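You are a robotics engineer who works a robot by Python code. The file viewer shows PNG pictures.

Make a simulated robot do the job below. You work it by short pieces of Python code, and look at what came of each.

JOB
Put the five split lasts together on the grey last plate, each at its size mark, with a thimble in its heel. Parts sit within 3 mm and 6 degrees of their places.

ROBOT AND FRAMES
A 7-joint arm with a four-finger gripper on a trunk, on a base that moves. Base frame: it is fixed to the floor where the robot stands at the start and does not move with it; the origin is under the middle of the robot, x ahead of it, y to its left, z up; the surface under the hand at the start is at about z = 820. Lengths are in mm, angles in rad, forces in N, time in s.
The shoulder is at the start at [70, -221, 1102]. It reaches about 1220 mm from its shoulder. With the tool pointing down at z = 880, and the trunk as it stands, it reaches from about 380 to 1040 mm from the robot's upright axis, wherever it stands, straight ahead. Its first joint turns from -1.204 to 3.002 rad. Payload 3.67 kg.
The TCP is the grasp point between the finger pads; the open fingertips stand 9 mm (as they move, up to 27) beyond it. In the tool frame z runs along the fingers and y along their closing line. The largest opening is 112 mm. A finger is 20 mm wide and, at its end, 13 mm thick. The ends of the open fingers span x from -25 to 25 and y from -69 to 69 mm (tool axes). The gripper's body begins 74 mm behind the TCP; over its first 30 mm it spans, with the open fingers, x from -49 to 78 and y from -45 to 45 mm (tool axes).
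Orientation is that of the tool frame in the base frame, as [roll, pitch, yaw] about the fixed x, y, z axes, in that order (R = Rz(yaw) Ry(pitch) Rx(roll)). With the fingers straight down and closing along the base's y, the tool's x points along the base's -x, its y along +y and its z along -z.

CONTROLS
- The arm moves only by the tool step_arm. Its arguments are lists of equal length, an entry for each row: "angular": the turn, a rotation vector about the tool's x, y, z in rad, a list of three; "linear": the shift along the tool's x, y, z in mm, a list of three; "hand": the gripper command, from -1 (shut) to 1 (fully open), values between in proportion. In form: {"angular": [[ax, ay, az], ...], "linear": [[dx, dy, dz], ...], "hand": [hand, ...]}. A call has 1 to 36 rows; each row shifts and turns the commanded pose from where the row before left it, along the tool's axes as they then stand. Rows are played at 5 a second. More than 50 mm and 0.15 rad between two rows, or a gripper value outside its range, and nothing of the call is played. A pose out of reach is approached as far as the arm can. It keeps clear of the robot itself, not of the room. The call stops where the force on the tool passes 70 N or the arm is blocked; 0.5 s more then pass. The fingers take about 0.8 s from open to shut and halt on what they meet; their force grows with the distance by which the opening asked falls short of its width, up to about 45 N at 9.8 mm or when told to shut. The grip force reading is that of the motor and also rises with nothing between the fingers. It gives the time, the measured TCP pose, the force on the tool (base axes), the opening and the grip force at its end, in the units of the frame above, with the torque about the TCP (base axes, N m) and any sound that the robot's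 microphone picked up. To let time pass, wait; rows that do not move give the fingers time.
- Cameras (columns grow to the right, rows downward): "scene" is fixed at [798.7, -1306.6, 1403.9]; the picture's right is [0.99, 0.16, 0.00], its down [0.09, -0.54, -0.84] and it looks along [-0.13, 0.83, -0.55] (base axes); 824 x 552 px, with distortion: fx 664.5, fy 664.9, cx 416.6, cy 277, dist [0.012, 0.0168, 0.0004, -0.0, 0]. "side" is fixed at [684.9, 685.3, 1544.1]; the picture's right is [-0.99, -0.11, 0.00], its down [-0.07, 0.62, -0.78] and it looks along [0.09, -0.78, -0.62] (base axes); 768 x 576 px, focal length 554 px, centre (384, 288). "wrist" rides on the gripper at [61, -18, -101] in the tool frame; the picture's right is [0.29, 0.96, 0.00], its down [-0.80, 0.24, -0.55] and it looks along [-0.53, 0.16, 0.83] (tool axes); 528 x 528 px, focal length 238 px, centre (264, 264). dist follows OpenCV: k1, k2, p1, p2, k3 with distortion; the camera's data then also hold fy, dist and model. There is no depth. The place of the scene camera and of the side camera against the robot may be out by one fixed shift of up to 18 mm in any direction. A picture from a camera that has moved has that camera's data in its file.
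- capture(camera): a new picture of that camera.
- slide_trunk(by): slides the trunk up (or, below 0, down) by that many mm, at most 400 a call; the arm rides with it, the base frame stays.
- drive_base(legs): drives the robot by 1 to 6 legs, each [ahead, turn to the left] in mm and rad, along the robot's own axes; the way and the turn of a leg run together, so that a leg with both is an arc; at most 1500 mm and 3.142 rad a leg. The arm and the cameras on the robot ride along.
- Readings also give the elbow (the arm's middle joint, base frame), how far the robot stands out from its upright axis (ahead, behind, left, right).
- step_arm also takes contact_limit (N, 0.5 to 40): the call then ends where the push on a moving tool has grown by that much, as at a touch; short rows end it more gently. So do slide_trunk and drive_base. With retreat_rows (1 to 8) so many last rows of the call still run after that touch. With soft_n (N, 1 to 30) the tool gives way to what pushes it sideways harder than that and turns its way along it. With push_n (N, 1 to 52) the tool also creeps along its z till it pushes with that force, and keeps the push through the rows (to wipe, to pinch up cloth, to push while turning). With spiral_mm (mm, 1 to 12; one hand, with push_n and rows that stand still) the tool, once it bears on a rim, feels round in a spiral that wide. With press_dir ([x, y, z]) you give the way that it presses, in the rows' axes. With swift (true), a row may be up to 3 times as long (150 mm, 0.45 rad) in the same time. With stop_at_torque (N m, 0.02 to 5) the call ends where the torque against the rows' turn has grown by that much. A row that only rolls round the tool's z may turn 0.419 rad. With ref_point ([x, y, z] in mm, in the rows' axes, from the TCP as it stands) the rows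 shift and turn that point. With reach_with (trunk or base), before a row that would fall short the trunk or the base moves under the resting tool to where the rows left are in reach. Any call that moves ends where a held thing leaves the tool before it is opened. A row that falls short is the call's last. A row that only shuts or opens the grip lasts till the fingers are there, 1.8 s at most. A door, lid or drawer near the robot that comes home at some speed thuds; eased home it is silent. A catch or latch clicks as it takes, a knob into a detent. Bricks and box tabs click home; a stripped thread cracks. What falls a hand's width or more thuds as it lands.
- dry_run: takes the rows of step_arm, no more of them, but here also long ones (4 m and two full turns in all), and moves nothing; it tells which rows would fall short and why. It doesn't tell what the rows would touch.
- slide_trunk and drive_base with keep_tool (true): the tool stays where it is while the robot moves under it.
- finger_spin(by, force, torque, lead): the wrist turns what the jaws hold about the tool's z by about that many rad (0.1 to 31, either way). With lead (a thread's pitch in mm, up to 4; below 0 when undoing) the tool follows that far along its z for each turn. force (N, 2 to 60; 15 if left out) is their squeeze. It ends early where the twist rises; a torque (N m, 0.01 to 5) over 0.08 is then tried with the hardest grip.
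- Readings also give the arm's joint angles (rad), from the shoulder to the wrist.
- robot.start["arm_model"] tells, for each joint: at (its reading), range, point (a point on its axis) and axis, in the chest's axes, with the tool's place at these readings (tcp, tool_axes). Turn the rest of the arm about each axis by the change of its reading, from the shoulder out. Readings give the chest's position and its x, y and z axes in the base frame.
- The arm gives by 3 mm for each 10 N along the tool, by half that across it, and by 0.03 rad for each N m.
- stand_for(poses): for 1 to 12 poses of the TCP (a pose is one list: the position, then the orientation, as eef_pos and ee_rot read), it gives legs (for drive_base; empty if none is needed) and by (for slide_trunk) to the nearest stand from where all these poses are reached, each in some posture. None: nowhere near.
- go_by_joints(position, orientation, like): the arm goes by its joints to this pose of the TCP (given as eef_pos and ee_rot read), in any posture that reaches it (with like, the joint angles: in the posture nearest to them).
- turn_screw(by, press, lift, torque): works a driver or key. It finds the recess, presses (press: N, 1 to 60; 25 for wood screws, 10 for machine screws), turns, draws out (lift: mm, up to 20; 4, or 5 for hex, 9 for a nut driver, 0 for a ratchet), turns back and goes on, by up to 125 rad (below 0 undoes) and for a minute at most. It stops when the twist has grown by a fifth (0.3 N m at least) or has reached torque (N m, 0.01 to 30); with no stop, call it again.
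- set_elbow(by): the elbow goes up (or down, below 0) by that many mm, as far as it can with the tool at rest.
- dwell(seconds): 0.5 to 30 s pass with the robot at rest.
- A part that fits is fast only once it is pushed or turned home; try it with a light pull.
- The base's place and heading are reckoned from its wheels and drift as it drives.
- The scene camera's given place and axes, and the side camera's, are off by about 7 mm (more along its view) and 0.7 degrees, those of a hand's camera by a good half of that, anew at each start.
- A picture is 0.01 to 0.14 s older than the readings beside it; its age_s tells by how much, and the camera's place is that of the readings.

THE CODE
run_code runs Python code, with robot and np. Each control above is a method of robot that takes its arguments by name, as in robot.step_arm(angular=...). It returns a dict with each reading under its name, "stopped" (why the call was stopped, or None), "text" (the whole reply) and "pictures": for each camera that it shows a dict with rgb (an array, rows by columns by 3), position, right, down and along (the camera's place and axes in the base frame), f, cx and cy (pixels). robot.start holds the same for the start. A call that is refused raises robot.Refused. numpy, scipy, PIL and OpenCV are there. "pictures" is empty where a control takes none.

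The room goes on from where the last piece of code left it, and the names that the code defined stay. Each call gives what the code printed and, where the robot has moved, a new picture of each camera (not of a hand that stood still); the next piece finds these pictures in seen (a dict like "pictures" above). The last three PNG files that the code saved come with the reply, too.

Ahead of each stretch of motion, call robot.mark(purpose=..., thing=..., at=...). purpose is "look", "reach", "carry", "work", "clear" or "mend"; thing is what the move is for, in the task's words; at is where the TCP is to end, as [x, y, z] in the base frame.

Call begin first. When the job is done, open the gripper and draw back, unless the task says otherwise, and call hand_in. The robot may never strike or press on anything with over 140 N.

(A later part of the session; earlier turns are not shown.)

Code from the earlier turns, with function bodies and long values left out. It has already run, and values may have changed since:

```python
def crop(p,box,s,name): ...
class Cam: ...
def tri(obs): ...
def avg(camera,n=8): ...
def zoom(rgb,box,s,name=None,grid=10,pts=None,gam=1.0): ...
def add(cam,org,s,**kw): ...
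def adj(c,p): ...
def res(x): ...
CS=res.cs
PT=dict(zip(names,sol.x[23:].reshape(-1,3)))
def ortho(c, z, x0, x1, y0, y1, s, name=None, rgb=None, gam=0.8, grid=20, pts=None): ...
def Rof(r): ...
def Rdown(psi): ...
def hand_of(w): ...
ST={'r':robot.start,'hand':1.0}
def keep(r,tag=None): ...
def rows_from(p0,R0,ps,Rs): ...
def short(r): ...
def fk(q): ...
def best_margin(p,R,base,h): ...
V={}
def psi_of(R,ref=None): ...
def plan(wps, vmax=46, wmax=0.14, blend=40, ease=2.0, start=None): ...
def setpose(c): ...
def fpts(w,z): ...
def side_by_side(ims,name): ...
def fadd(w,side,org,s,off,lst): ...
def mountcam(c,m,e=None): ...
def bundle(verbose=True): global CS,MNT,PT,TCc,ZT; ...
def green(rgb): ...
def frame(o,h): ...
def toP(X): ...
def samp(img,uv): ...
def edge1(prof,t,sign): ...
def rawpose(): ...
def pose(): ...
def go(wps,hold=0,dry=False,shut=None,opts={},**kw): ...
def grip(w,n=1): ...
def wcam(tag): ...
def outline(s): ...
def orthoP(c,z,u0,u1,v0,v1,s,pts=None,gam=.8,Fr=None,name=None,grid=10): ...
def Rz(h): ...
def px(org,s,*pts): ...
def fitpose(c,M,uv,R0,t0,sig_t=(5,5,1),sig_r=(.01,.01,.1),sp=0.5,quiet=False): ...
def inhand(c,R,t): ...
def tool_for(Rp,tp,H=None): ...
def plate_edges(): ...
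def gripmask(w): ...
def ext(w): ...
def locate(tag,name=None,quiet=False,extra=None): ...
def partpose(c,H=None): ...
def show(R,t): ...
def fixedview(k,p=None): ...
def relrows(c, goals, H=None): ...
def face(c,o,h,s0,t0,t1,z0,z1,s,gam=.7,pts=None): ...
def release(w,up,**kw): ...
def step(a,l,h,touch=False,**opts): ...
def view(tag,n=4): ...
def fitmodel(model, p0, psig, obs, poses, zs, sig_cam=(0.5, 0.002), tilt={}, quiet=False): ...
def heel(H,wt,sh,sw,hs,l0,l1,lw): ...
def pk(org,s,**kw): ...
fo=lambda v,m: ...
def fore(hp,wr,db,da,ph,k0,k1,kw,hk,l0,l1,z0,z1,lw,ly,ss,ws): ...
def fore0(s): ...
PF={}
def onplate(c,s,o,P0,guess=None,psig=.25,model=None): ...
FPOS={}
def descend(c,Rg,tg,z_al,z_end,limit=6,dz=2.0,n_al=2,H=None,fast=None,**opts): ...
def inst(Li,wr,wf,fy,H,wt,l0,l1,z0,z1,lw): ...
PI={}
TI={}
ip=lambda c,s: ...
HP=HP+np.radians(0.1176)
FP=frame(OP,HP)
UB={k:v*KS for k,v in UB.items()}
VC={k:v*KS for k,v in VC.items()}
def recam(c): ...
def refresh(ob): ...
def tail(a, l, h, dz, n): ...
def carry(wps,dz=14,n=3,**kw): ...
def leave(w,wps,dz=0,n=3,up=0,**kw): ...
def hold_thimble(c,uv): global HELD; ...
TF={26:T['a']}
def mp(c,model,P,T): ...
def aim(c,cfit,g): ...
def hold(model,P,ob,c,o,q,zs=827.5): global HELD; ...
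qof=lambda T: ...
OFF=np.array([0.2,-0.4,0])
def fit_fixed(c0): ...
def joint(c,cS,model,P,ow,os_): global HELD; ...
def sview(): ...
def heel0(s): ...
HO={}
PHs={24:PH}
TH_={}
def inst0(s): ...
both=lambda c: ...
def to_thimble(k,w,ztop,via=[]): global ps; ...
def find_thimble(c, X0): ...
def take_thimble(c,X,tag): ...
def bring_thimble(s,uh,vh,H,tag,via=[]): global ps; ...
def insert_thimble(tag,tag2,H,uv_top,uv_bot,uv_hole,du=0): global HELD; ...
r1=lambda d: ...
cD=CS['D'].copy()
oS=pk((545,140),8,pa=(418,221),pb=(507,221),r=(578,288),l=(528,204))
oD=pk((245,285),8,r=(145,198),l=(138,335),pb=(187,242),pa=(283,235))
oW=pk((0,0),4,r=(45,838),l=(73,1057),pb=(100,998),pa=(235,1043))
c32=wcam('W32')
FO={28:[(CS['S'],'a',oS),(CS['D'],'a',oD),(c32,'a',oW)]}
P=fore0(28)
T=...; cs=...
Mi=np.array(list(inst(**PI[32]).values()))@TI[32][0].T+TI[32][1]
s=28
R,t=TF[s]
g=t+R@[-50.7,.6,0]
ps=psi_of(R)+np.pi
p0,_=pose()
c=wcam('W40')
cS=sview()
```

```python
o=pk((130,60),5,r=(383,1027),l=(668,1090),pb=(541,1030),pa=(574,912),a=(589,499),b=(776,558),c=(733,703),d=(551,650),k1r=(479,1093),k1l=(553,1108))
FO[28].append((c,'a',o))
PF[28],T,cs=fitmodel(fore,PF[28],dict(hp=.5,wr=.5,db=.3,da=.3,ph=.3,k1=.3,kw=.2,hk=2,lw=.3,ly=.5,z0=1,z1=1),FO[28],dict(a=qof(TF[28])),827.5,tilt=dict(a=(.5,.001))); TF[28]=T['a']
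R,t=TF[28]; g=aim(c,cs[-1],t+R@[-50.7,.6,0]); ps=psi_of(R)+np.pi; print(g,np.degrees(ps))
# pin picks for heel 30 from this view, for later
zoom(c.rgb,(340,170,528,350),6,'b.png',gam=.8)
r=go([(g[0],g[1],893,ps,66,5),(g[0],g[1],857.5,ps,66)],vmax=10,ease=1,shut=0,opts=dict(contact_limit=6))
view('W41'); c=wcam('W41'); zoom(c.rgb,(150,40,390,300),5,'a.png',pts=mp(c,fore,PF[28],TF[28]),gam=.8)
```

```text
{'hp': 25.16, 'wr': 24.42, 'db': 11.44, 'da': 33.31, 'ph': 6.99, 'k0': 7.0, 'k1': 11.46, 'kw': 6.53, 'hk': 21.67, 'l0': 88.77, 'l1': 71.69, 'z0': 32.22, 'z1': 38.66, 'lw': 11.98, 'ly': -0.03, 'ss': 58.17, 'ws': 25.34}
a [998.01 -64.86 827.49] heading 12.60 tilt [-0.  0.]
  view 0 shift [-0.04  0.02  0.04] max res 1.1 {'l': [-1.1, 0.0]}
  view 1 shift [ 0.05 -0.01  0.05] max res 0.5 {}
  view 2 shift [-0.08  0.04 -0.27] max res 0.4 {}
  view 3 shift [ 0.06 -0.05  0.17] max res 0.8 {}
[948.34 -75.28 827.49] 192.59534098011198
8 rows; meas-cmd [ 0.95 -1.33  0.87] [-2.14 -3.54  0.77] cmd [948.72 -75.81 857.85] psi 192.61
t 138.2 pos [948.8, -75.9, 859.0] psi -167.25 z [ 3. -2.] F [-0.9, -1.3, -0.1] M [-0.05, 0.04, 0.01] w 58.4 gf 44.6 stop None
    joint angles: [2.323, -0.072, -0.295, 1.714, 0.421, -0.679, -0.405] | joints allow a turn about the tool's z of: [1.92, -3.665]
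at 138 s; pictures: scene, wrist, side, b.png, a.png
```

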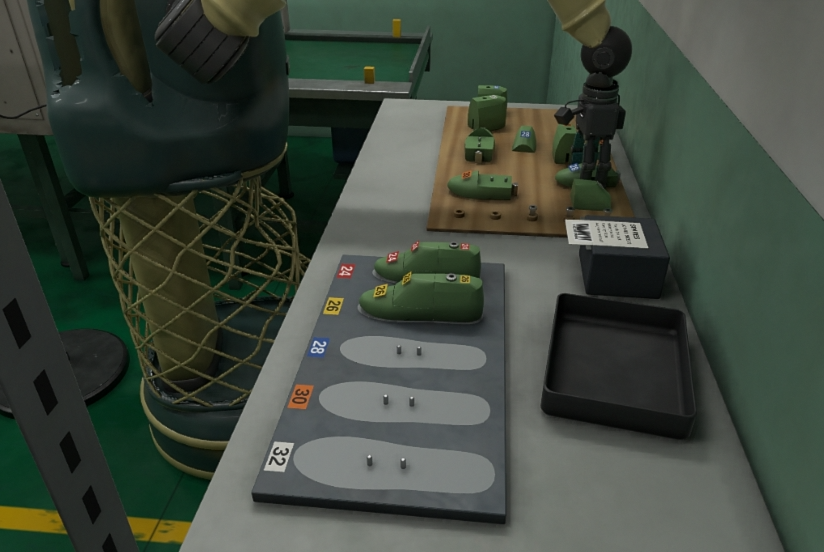

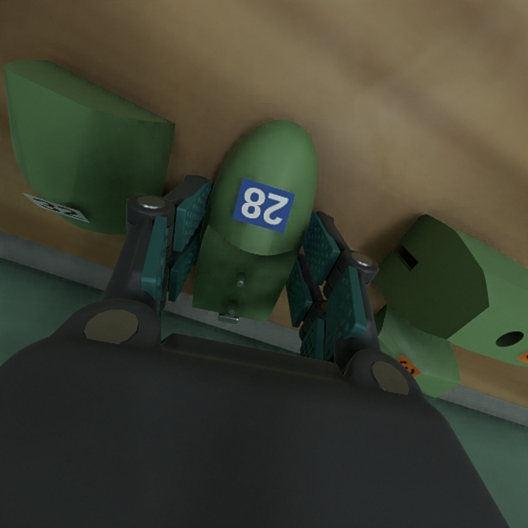

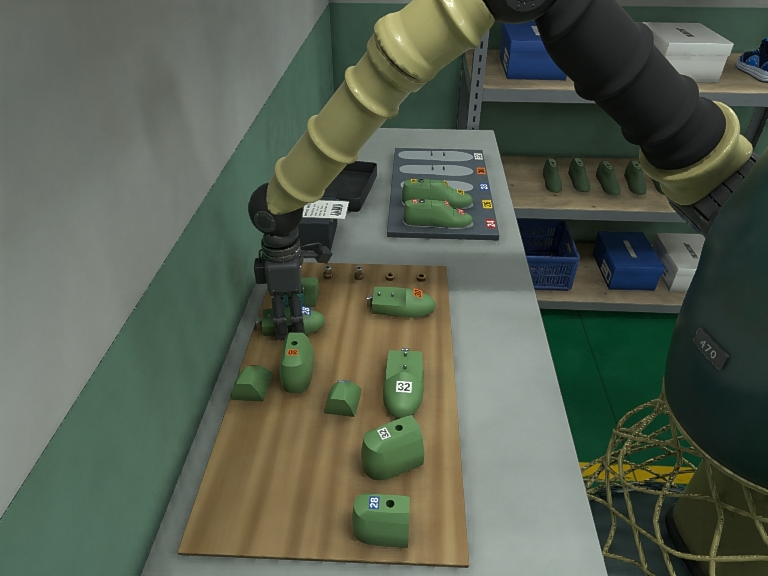

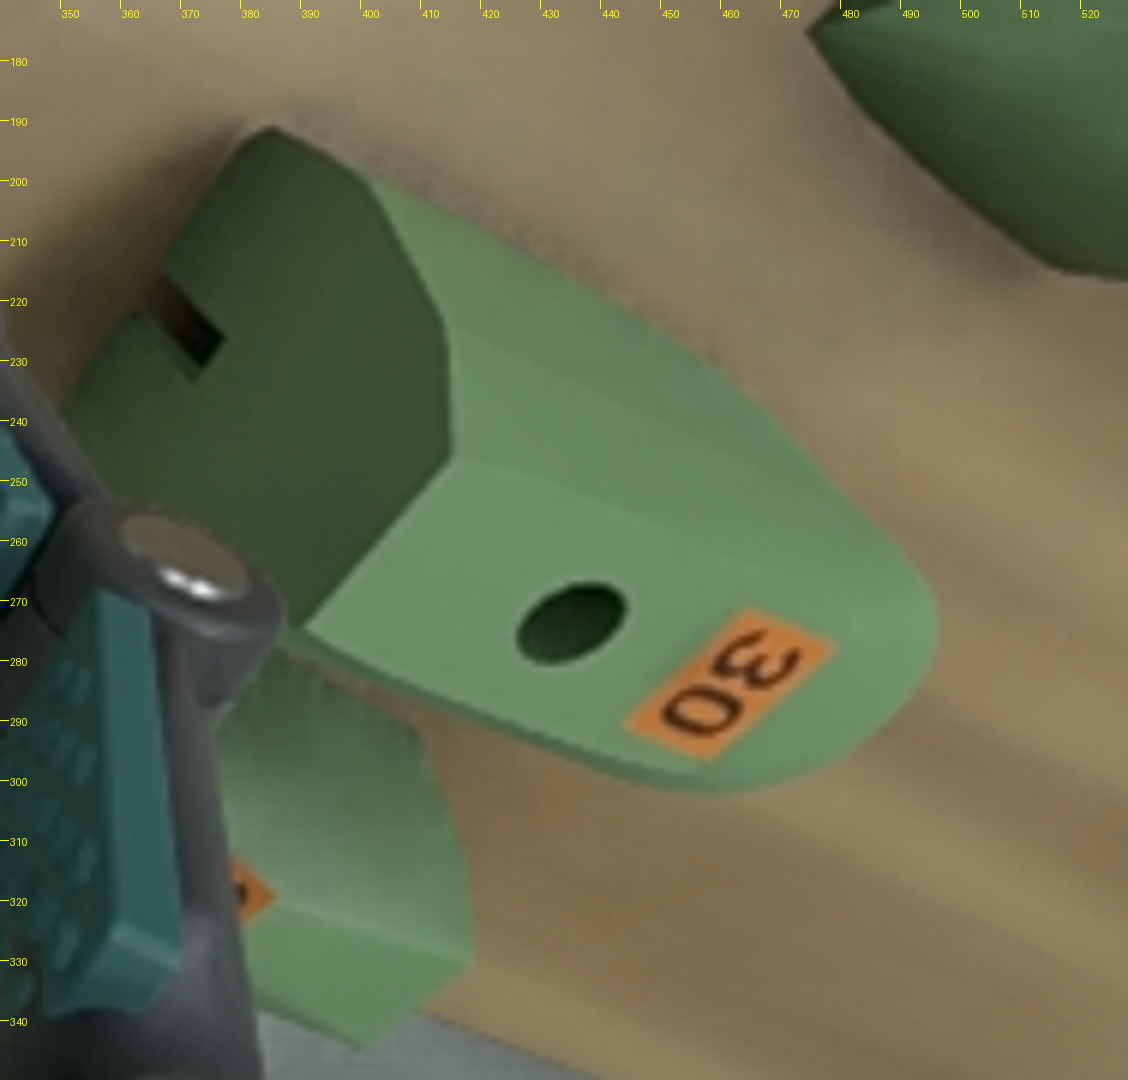

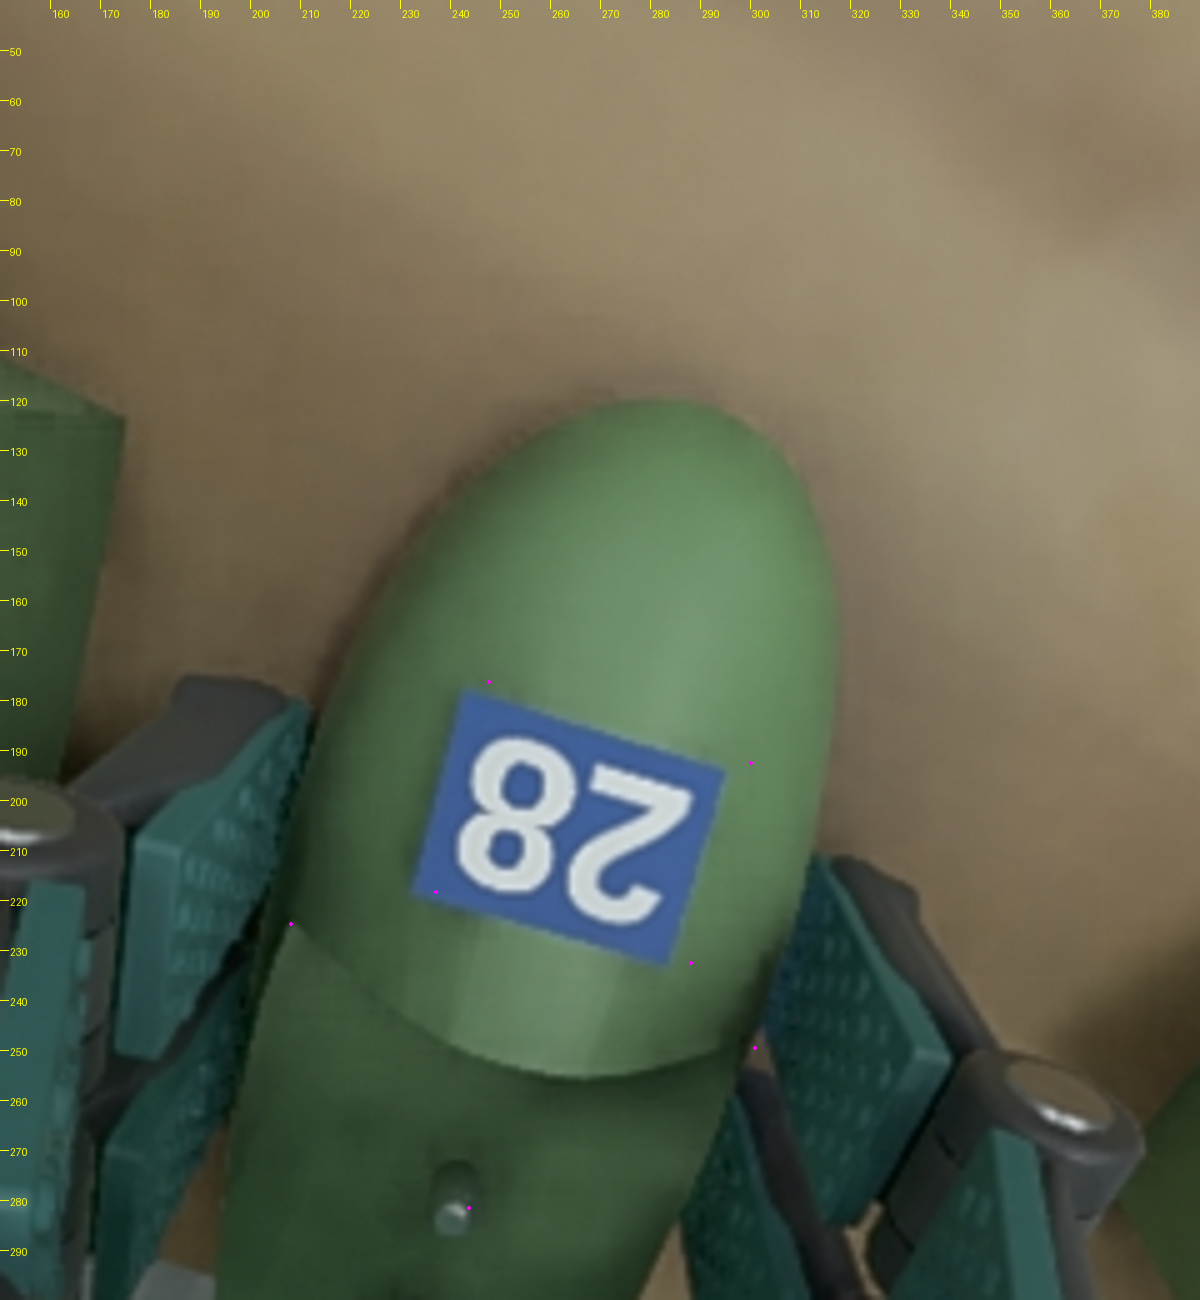

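```python
oh30_W40=pk((340,170),6,r=(305,628),l=(452,453),h=(571,623),a=(621,723),b=(750,607),c=(835,645),d=(708,759),ur=(192,383),ul=(228,338))
oi30_W40=pk((340,170),6,tl=(473,963),tr=(366,1049))
side_by_side([zoom(c.rgb,(180,260,290,335),8,gam=.6),zoom(c.rgb,(350,200,528,410),4,gam=.7)],'a.png')
```

```text
at 138 s; pictures: a.png
```

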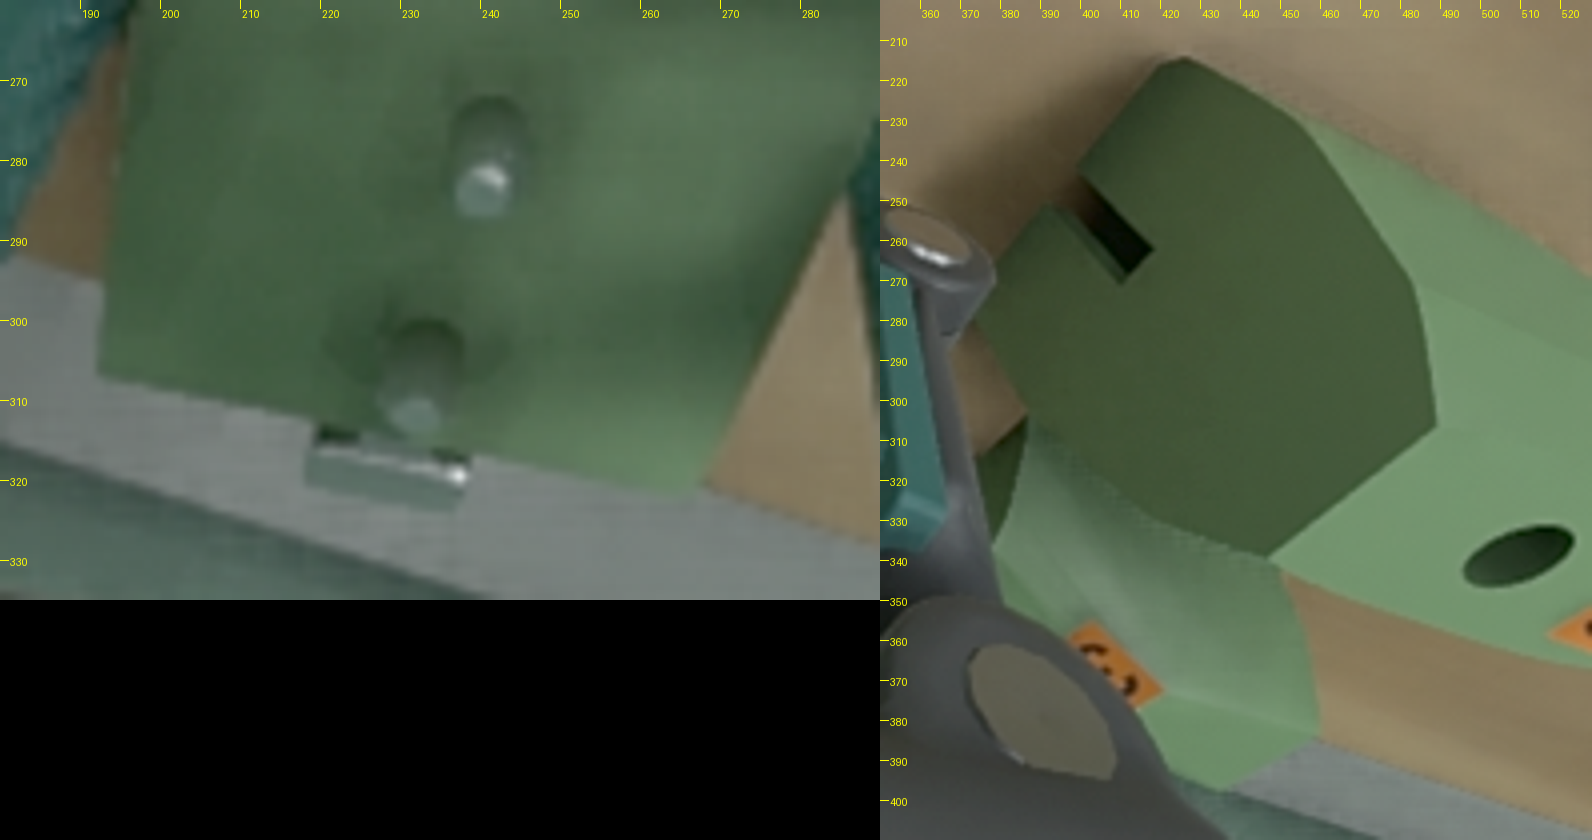

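```python
oh30_W41=pk((350,200),4,r=(1267-880,557),l=(1437-880,425),h=(1518-880,556),ur=(1122-880,283),ul=(1154-880,249),sl=(1083-880,173),sr=(1050-880,205))
oi30_W41=pk((350,200),4,tl=(1321-880,738),tr=(1225-880,792))
o={**pk((180,260),8,r=(97,374),l=(697,498),pb=(416,410),pa=(484,190),k1r=(304,484),k1l=(458,511)),**pk((150,40),5,a=(463,689),b=(726,771),c=(668,966),d=(412,893))}
PF[28]=hold(fore,PF[28],FO[28],c,o,qof(TF[28]))
s=28; p,Rt=tool_for(Rz(HP),FP(UB[s]+12.1,VC[s],15)); p+=OFF; ps=psi_of(Rt,np.pi); p0,_=pose(); print(p,np.degrees(ps))
robot.mark(purpose='carry',thing='forepart 28',at=[p[0],p[1],p[2]-15])
r=carry([(p0[0],p0[1],p0[2]+14,ST['psi'],0,3),(p0[0]-8,p0[1],958,ST['psi'],0,35),(p[0]+3,p[1]+8,955,ps,0,25),(p[0],p[1],p[2],ps,0)],dz=10,n=3)
view('W42'); c=locate('W42','b.png'); R,t=partpose(c); show(R,t); cS=sview()
M=np.array(list(fore(**PF[28]).values()))@R.T+t
side_by_side([zoom(cS.rgb,(330,300,450,375),8,pts=cS.proj(M),gam=.7),zoom(c.rgb,(180,160,310,335),4,pts=c.proj(M),gam=.7)],'a.png')
```

```text
{'hp': 25.3, 'wr': 24.6, 'db': 11.5, 'da': 33.3, 'ph': 7.2, 'k0': 7.0, 'k1': 11.5, 'kw': 6.7, 'hk': 21.5, 'l0': 88.5, 'l1': 71.0, 'z0': 31.1, 'z1': 36.2, 'lw': 12.1, 'ly': -0.0, 'ss': 58.2, 'ws': 25.3}
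held [-50.74  -0.24  30.37] [-0.44  0.49 -0.38] z 828.0 res 1.0
[ 668.46 -655.    880.09] 182.83518846244291
22 rows; meas-cmd [-1.17 -1.07  1.12] [ 0.51 -1.39  0.22] cmd [ 668.   -655.42  880.54] psi 182.84
t 143.2 pos [667.2, -655.4, 881.4] psi -177.10 z [1. 1.] F [-0.4, 0.3, -1.2] M [-0.02, -0.02, -0.02] w 58.4 gf 44.4 stop None
    joint angles: [2.737, 0.553, -1.075, 1.909, 0.216, -0.578, -1.08] | joints allow a turn about the tool's z of: [4.887, -2.269]
locate W42 n 161 shift [-0.    0.78 -0.51] rot [-0.33 -1.61  1.38] mad 0.13
part at plate uv [29.68 -0.32] z 15.30 rot deg [0.44 0.34 0.09]
at 143 s; pictures: scene, wrist, side, b.png, a.png
```

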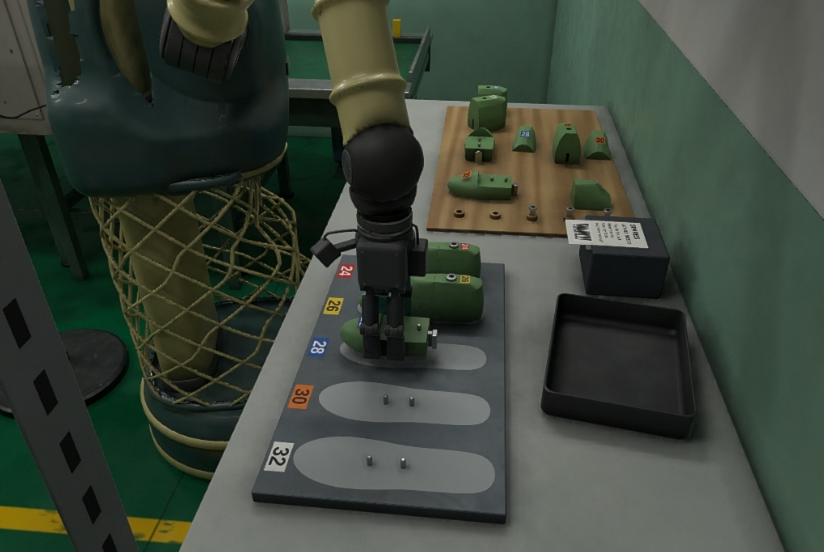

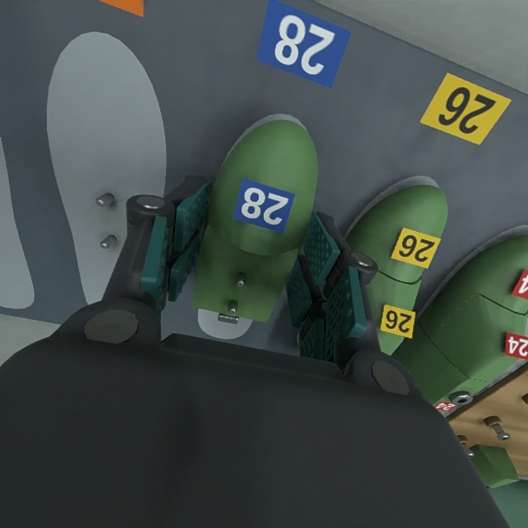

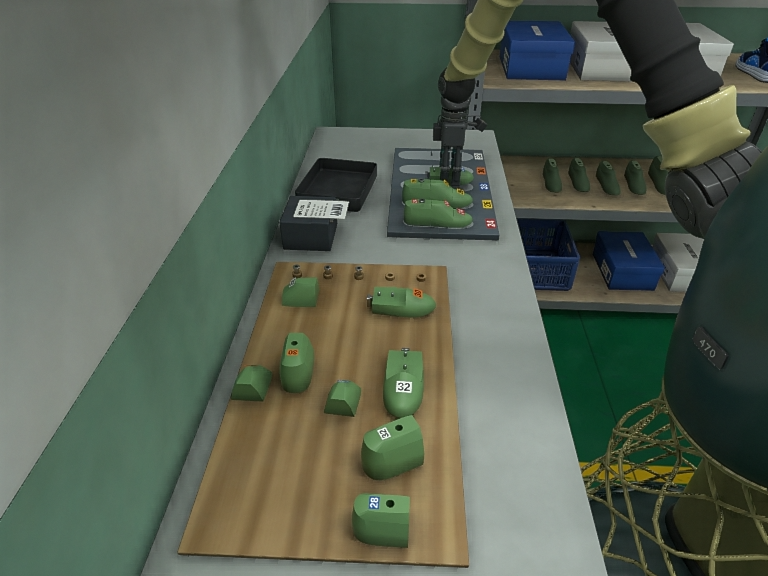

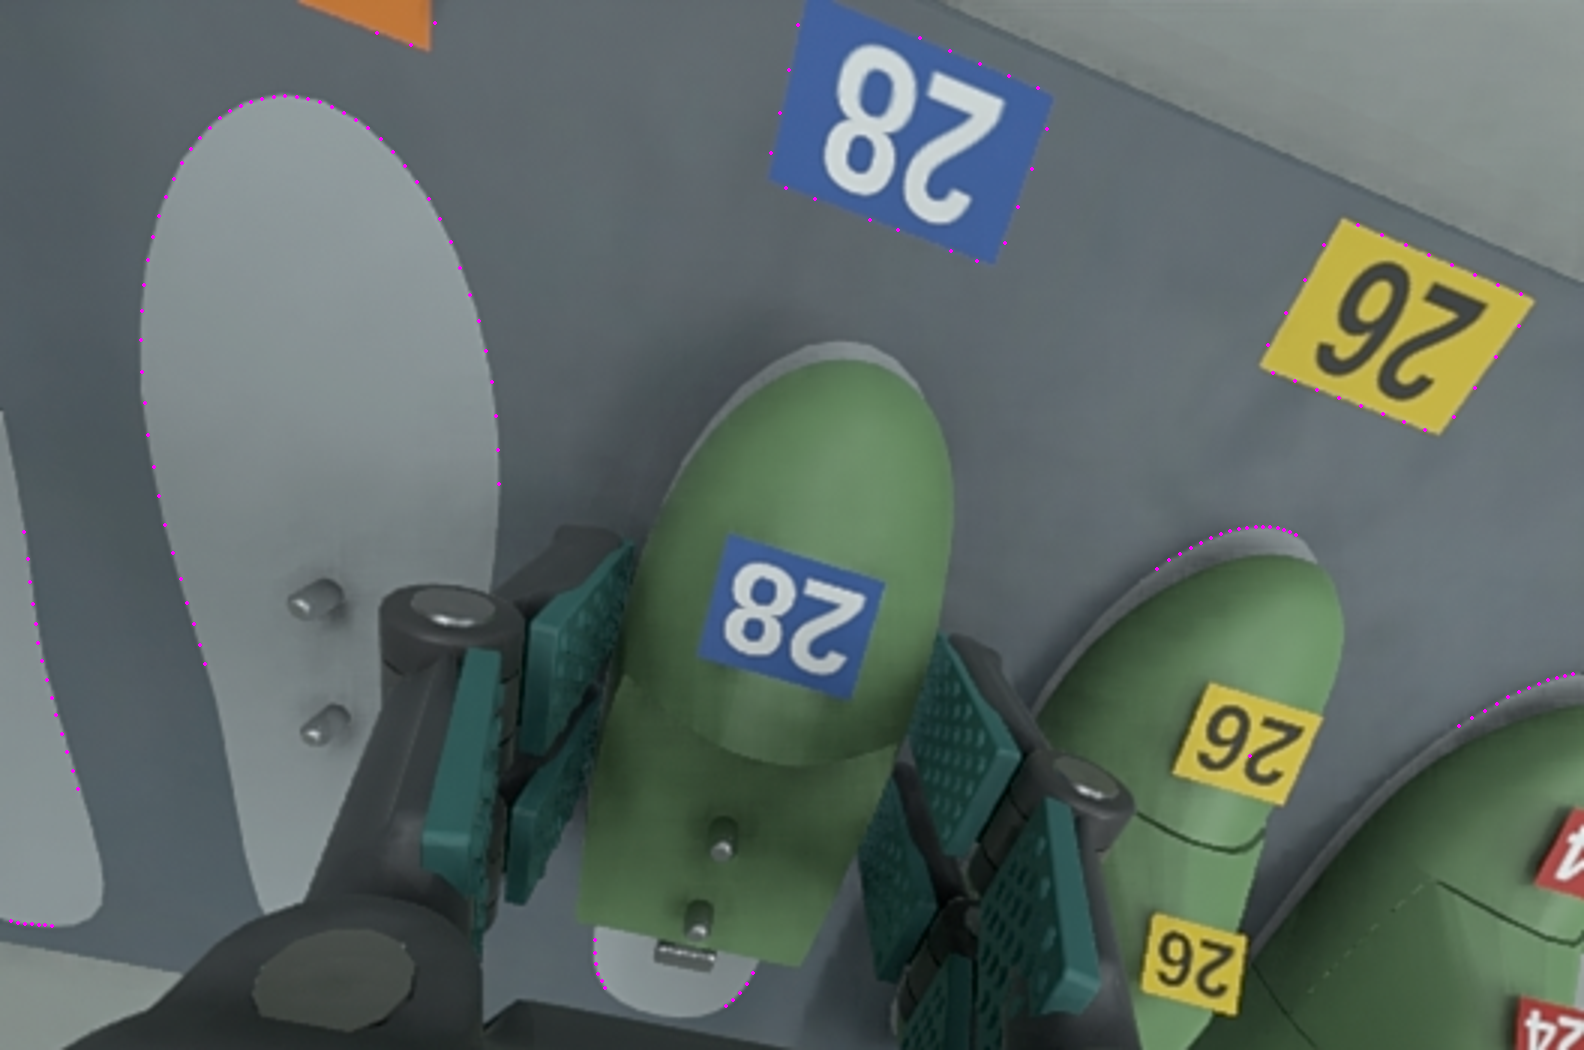

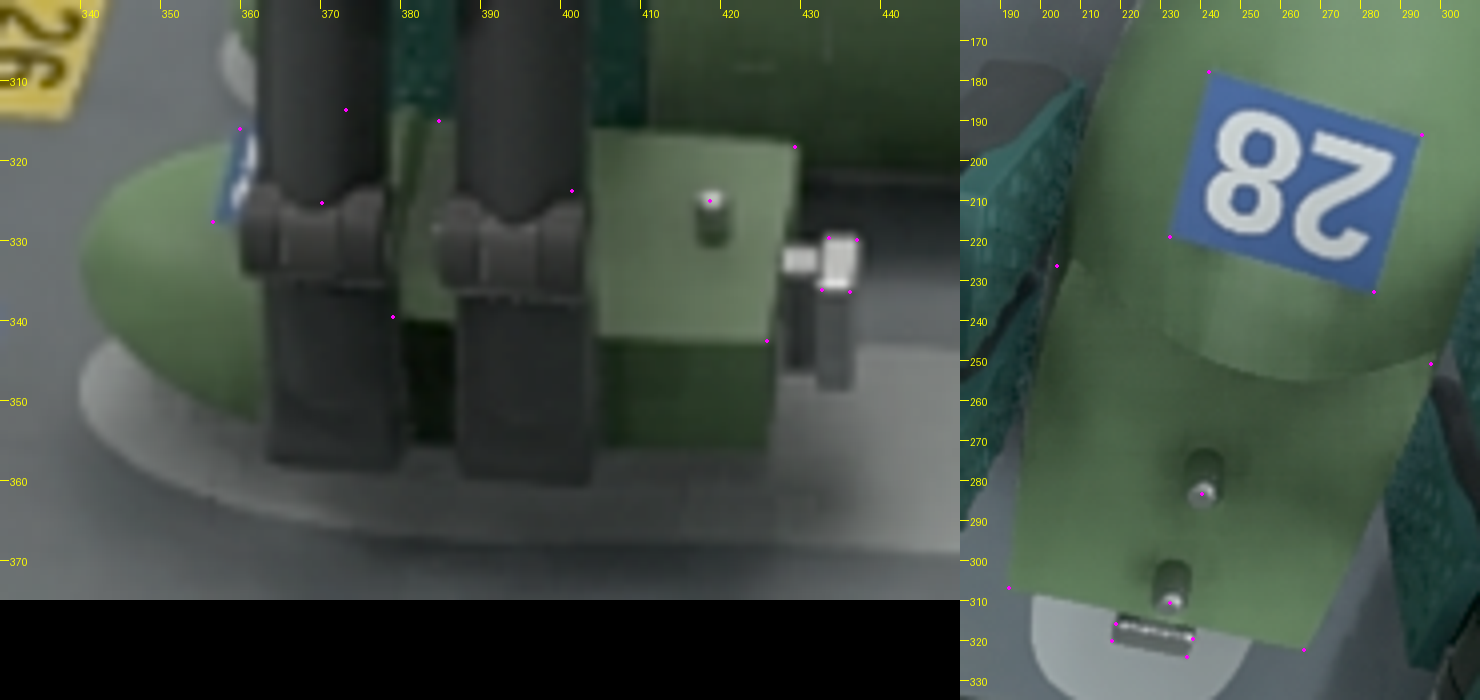

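```python
r=descend(c,Rz(HP),FP(UB[28]+11.9,VC[28],0),13,-3.5,fast=(8,3,3))
view('W43'); c=locate('W43'); R,t=partpose(c); show(R,t); cS=sview()
M=np.array(list(fore(**PF[28]).values()))@R.T+t
side_by_side([zoom(cS.rgb,(330,300,450,375),8,pts=cS.proj(M),gam=.7),zoom(c.rgb,(180,100,330,335),3,pts=c.proj(M),gam=.7)],'a.png')
```

```text
correction [ 0.96  0.37 -2.3 ] [-0.42 -0.37 -0.09]
10 rows; meas-cmd [-0.19  0.43  5.52] [-2.3  -1.44 -1.27] cmd [ 668.54 -654.32  866.95] psi 182.70
t 145.9 pos [668.4, -654.5, 866.5] psi -177.33 z [  7. -10.] F [0.2, -0.8, 0.3] M [0.0, 0.03, -0.06] w 58.4 gf 44.7 stop stopped in row 10: the force on the tool changed by as much as was asked; the commanded pose now lies on the row's line, as far along as the tool got
    joint angles: [2.726, 0.572, -1.063, 1.915, 0.216, -0.538, -1.079] | joints allow a turn about the tool's z of: [4.887, -2.269] | stopped in row 10: the force on the tool changed by as much as was asked; the commanded pose now lies on the row's line, as far along as the tool got
height over seat by readings 1.0
locate W43 n 131 shift [-0.32  0.16 -0.95] rot [-0.19 -2.76  2.69] mad 0.09
part at plate uv [30.9   0.38] z 1.00 rot deg [-0.12 -0.11  0.01]
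at 146 s; pictures: scene, wrist, side, a.png
```

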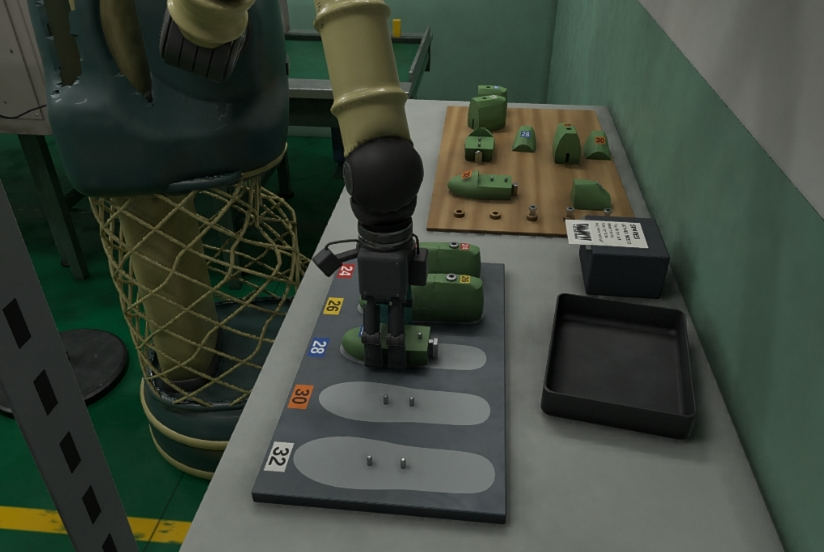

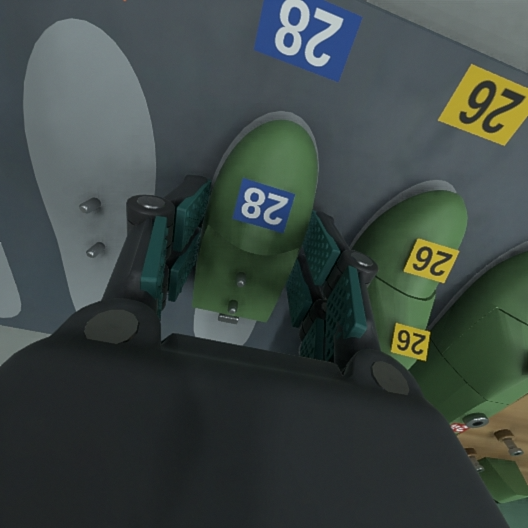

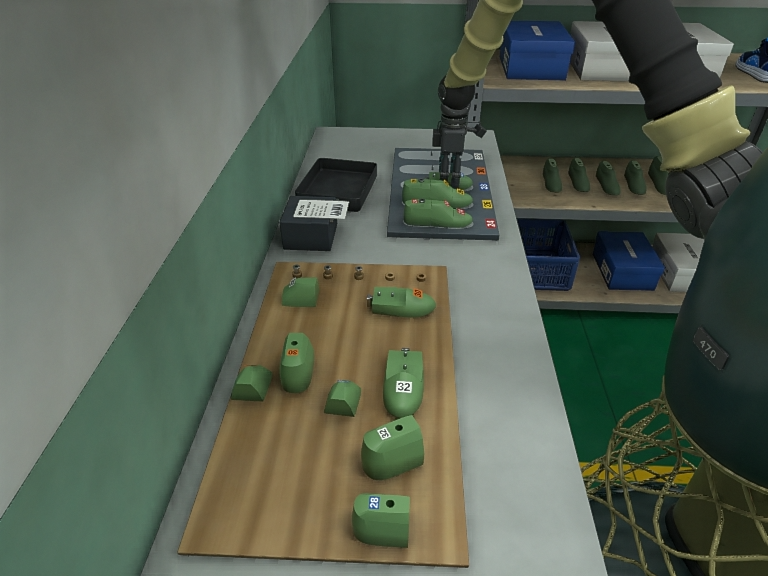

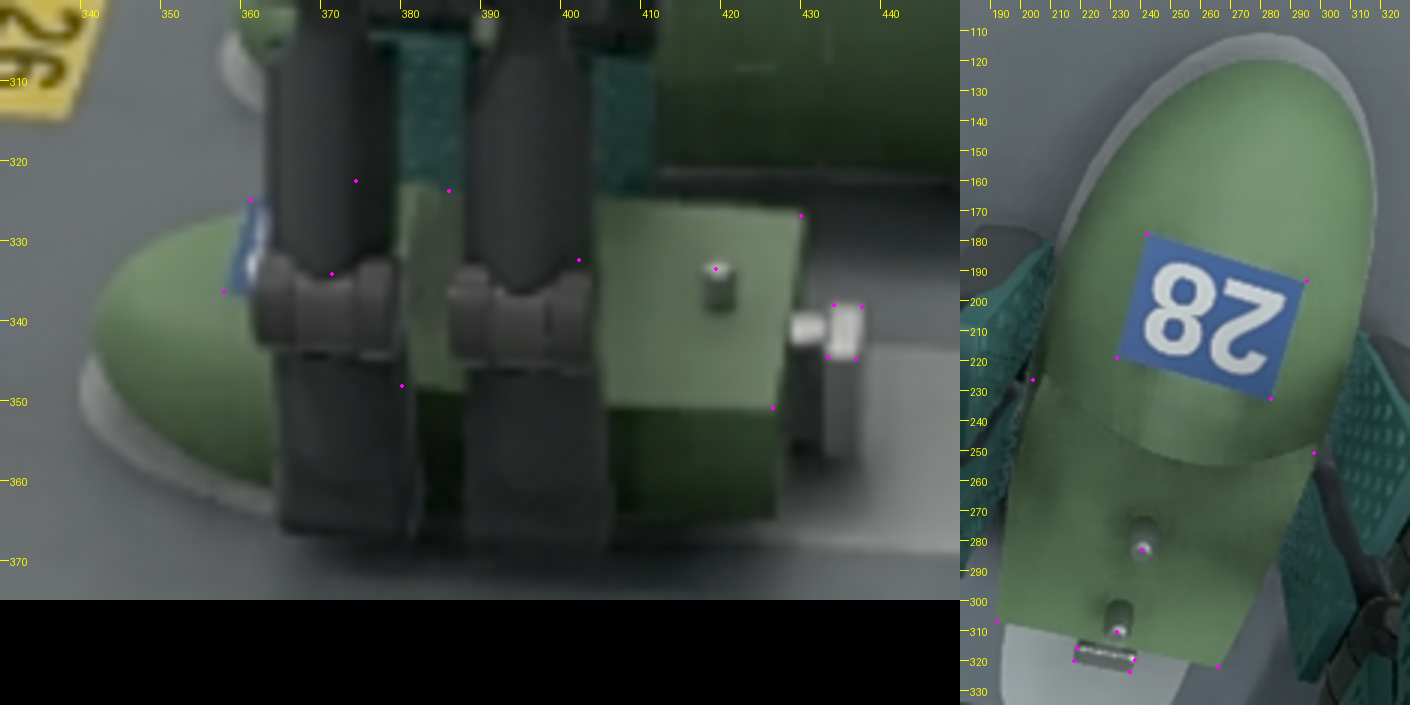

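```python
FPOS[28]=(R,t.copy())
cD=CS['D'].copy(); cD.rgb=avg('side')['rgb']
side_by_side([zoom(cD.rgb,(340,405,440,555),7,gam=.8),zoom(cS.rgb,(460,78,545,165),9,gam=.8)],'a.png')
for tg in ['W1','W2','W14']:
    print(tg,CS[tg].proj(PT['h28']))
print([ (k,np.round(V[k].tp).tolist(),np.round(wcam(k).proj(PT['h28'])).tolist()) for k in V if 0<wcam(k).proj(PT['h28'])[0]<528 and 0<wcam(k).proj(PT['h28'])[1]<400 and (PT['h28']-wcam(k).pos)@wcam(k).R[:,2]>0])
```

```text
W1 [525.16 322.73]
W2 [600.65 173.04]
W14 [6280.84 5064.66]
[('W1', [775.0, -297.0, 1110.0], [525.0, 323.0]), ('W24', [881.0, 163.0, 908.0], [30.0, 346.0])]
at 146 s; pictures: a.png
```

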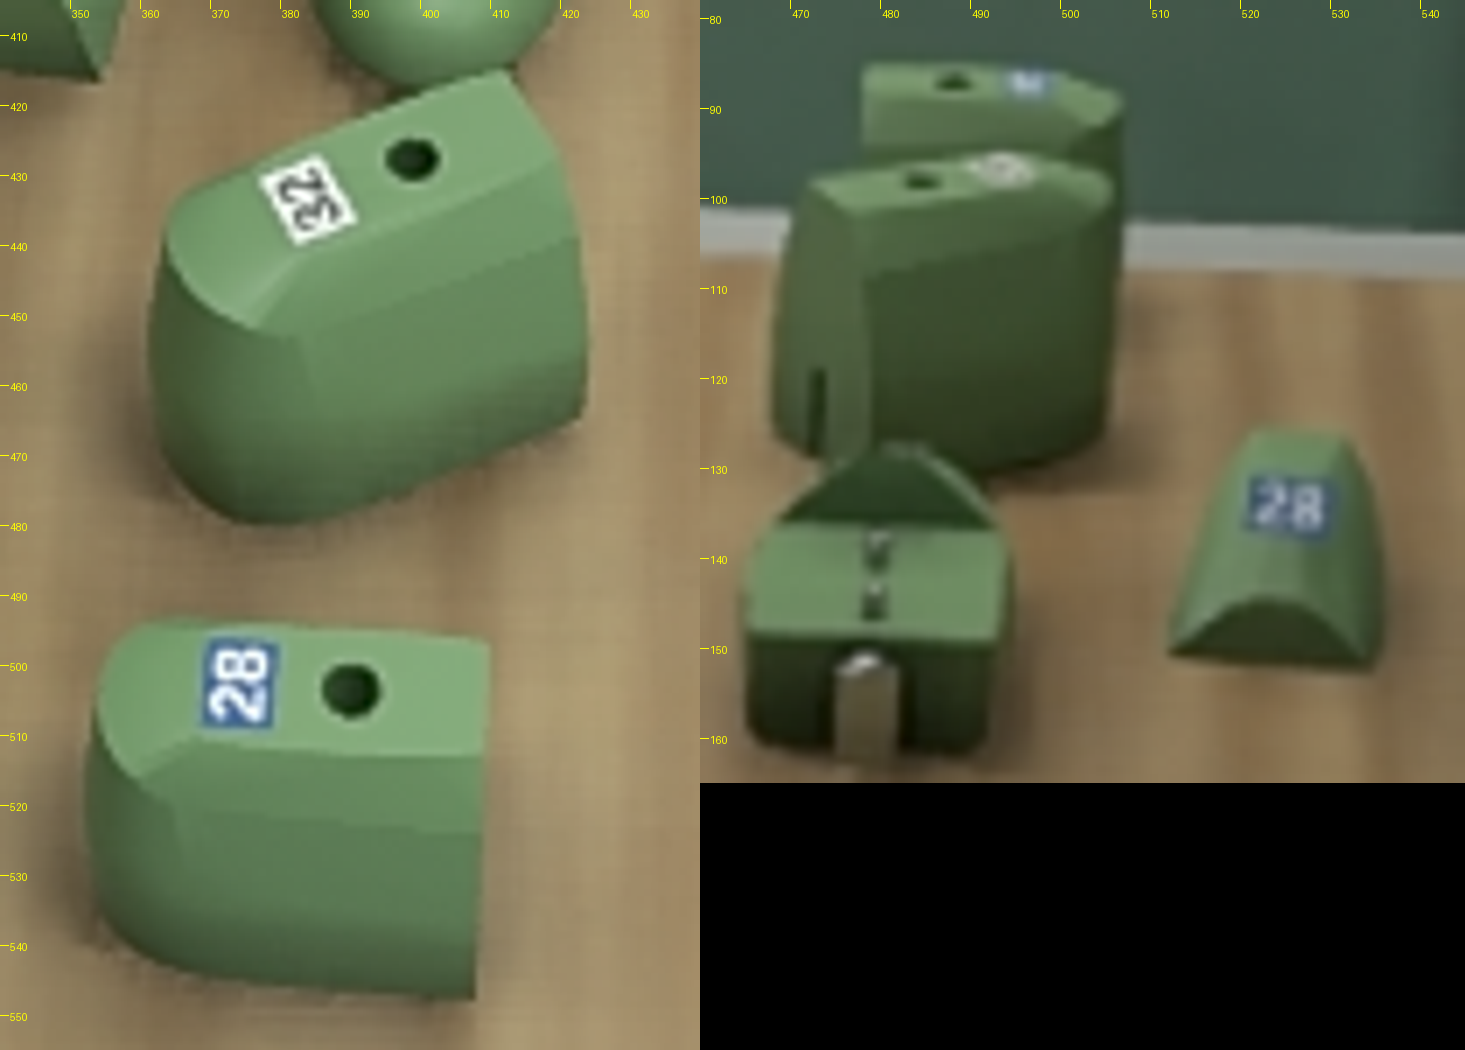

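```python
HO[28]=[(CS['D'],'a',pk((340,405),7,r=(490,641),l=(483,755),h=(351,690),a=(279,641),b=(274,728),c=(201,727),d=(206,637))),(CS['S'],'a',pk((460,78),9,h=(254,82)))]
HO[32]=[(CS['D'],'a',pk((340,405),7,r=(508,70),l=(558,153),h=(412,160),a=(319,154),b=(357,222),c=(296,245),d=(258,175))),(CS['S'],'a',pk((460,78),9,h=(221,181),r=(157,209),l=(110,181)))]
P=heel0(28); P['H']=63
PHs[28],T,cs=fitmodel(heel,P,dict(H=.5,hs=.5,wt=.7,sh=.5,sw=.1),HO[28],dict(a=(701,298,0)),827.5,tilt=dict(a=(.5,.001))); TH_[28]=T['a']
R,t=TH_[28]; g=t+R@[30,0,0]; ps=psi_of(R)+np.pi; p0,_=pose(); print(g,np.degrees(ps))
robot.mark(purpose='reach',thing='heel 28',at=[g[0],g[1],865])
r=leave(69,[(p0[0],p0[1],952,ST['psi'],69,30),(g[0]-2,g[1]-20,950,ps,64,20),(g[0],g[1],925,ps,64)],dz=8,n=2,vmax=48)
view('W44'); c=wcam('W44'); zoom(c.rgb,(150,120,370,330),6,'a.png',pts=mp(c,heel,PHs[28],TH_[28]),gam=.7)
```

```text
{'H': 62.98, 'wt': 10.82, 'sh': 23.04, 'sw': 3.77, 'hs': 24.08, 'l0': 37.25, 'l1': 50.18, 'lw': 8.5}
a [701.38 297.69 827.48] heading 2.97 tilt [0. 0.]
  view 0 shift [-0.06 -0.01  0.  ] max res 0.4 {}
  view 1 shift [0.06 0.01 0.02] max res 0.1 {}
[731.34 299.24 827.48] 182.9745014802053
27 rows; meas-cmd [-0.24  0.9  -1.19] [-0.34  1.27  0.05] cmd [731.25 299.6  924.52] psi 182.98
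t 152.0 pos [731.3, 301.3, 924.3] psi -176.99 z [-1. -1.] F [0.6, -0.1, 0.4] M [-0.02, 0.02, -0.03] w 64.1 gf 0.0 stop None
    joint angles: [2.512, -0.216, 0.438, 1.794, -0.145, -0.7, 0.838] | joints allow a turn about the tool's z of: [0.175, -4.538]
at 152 s; pictures: scene, wrist, side, a.png
```

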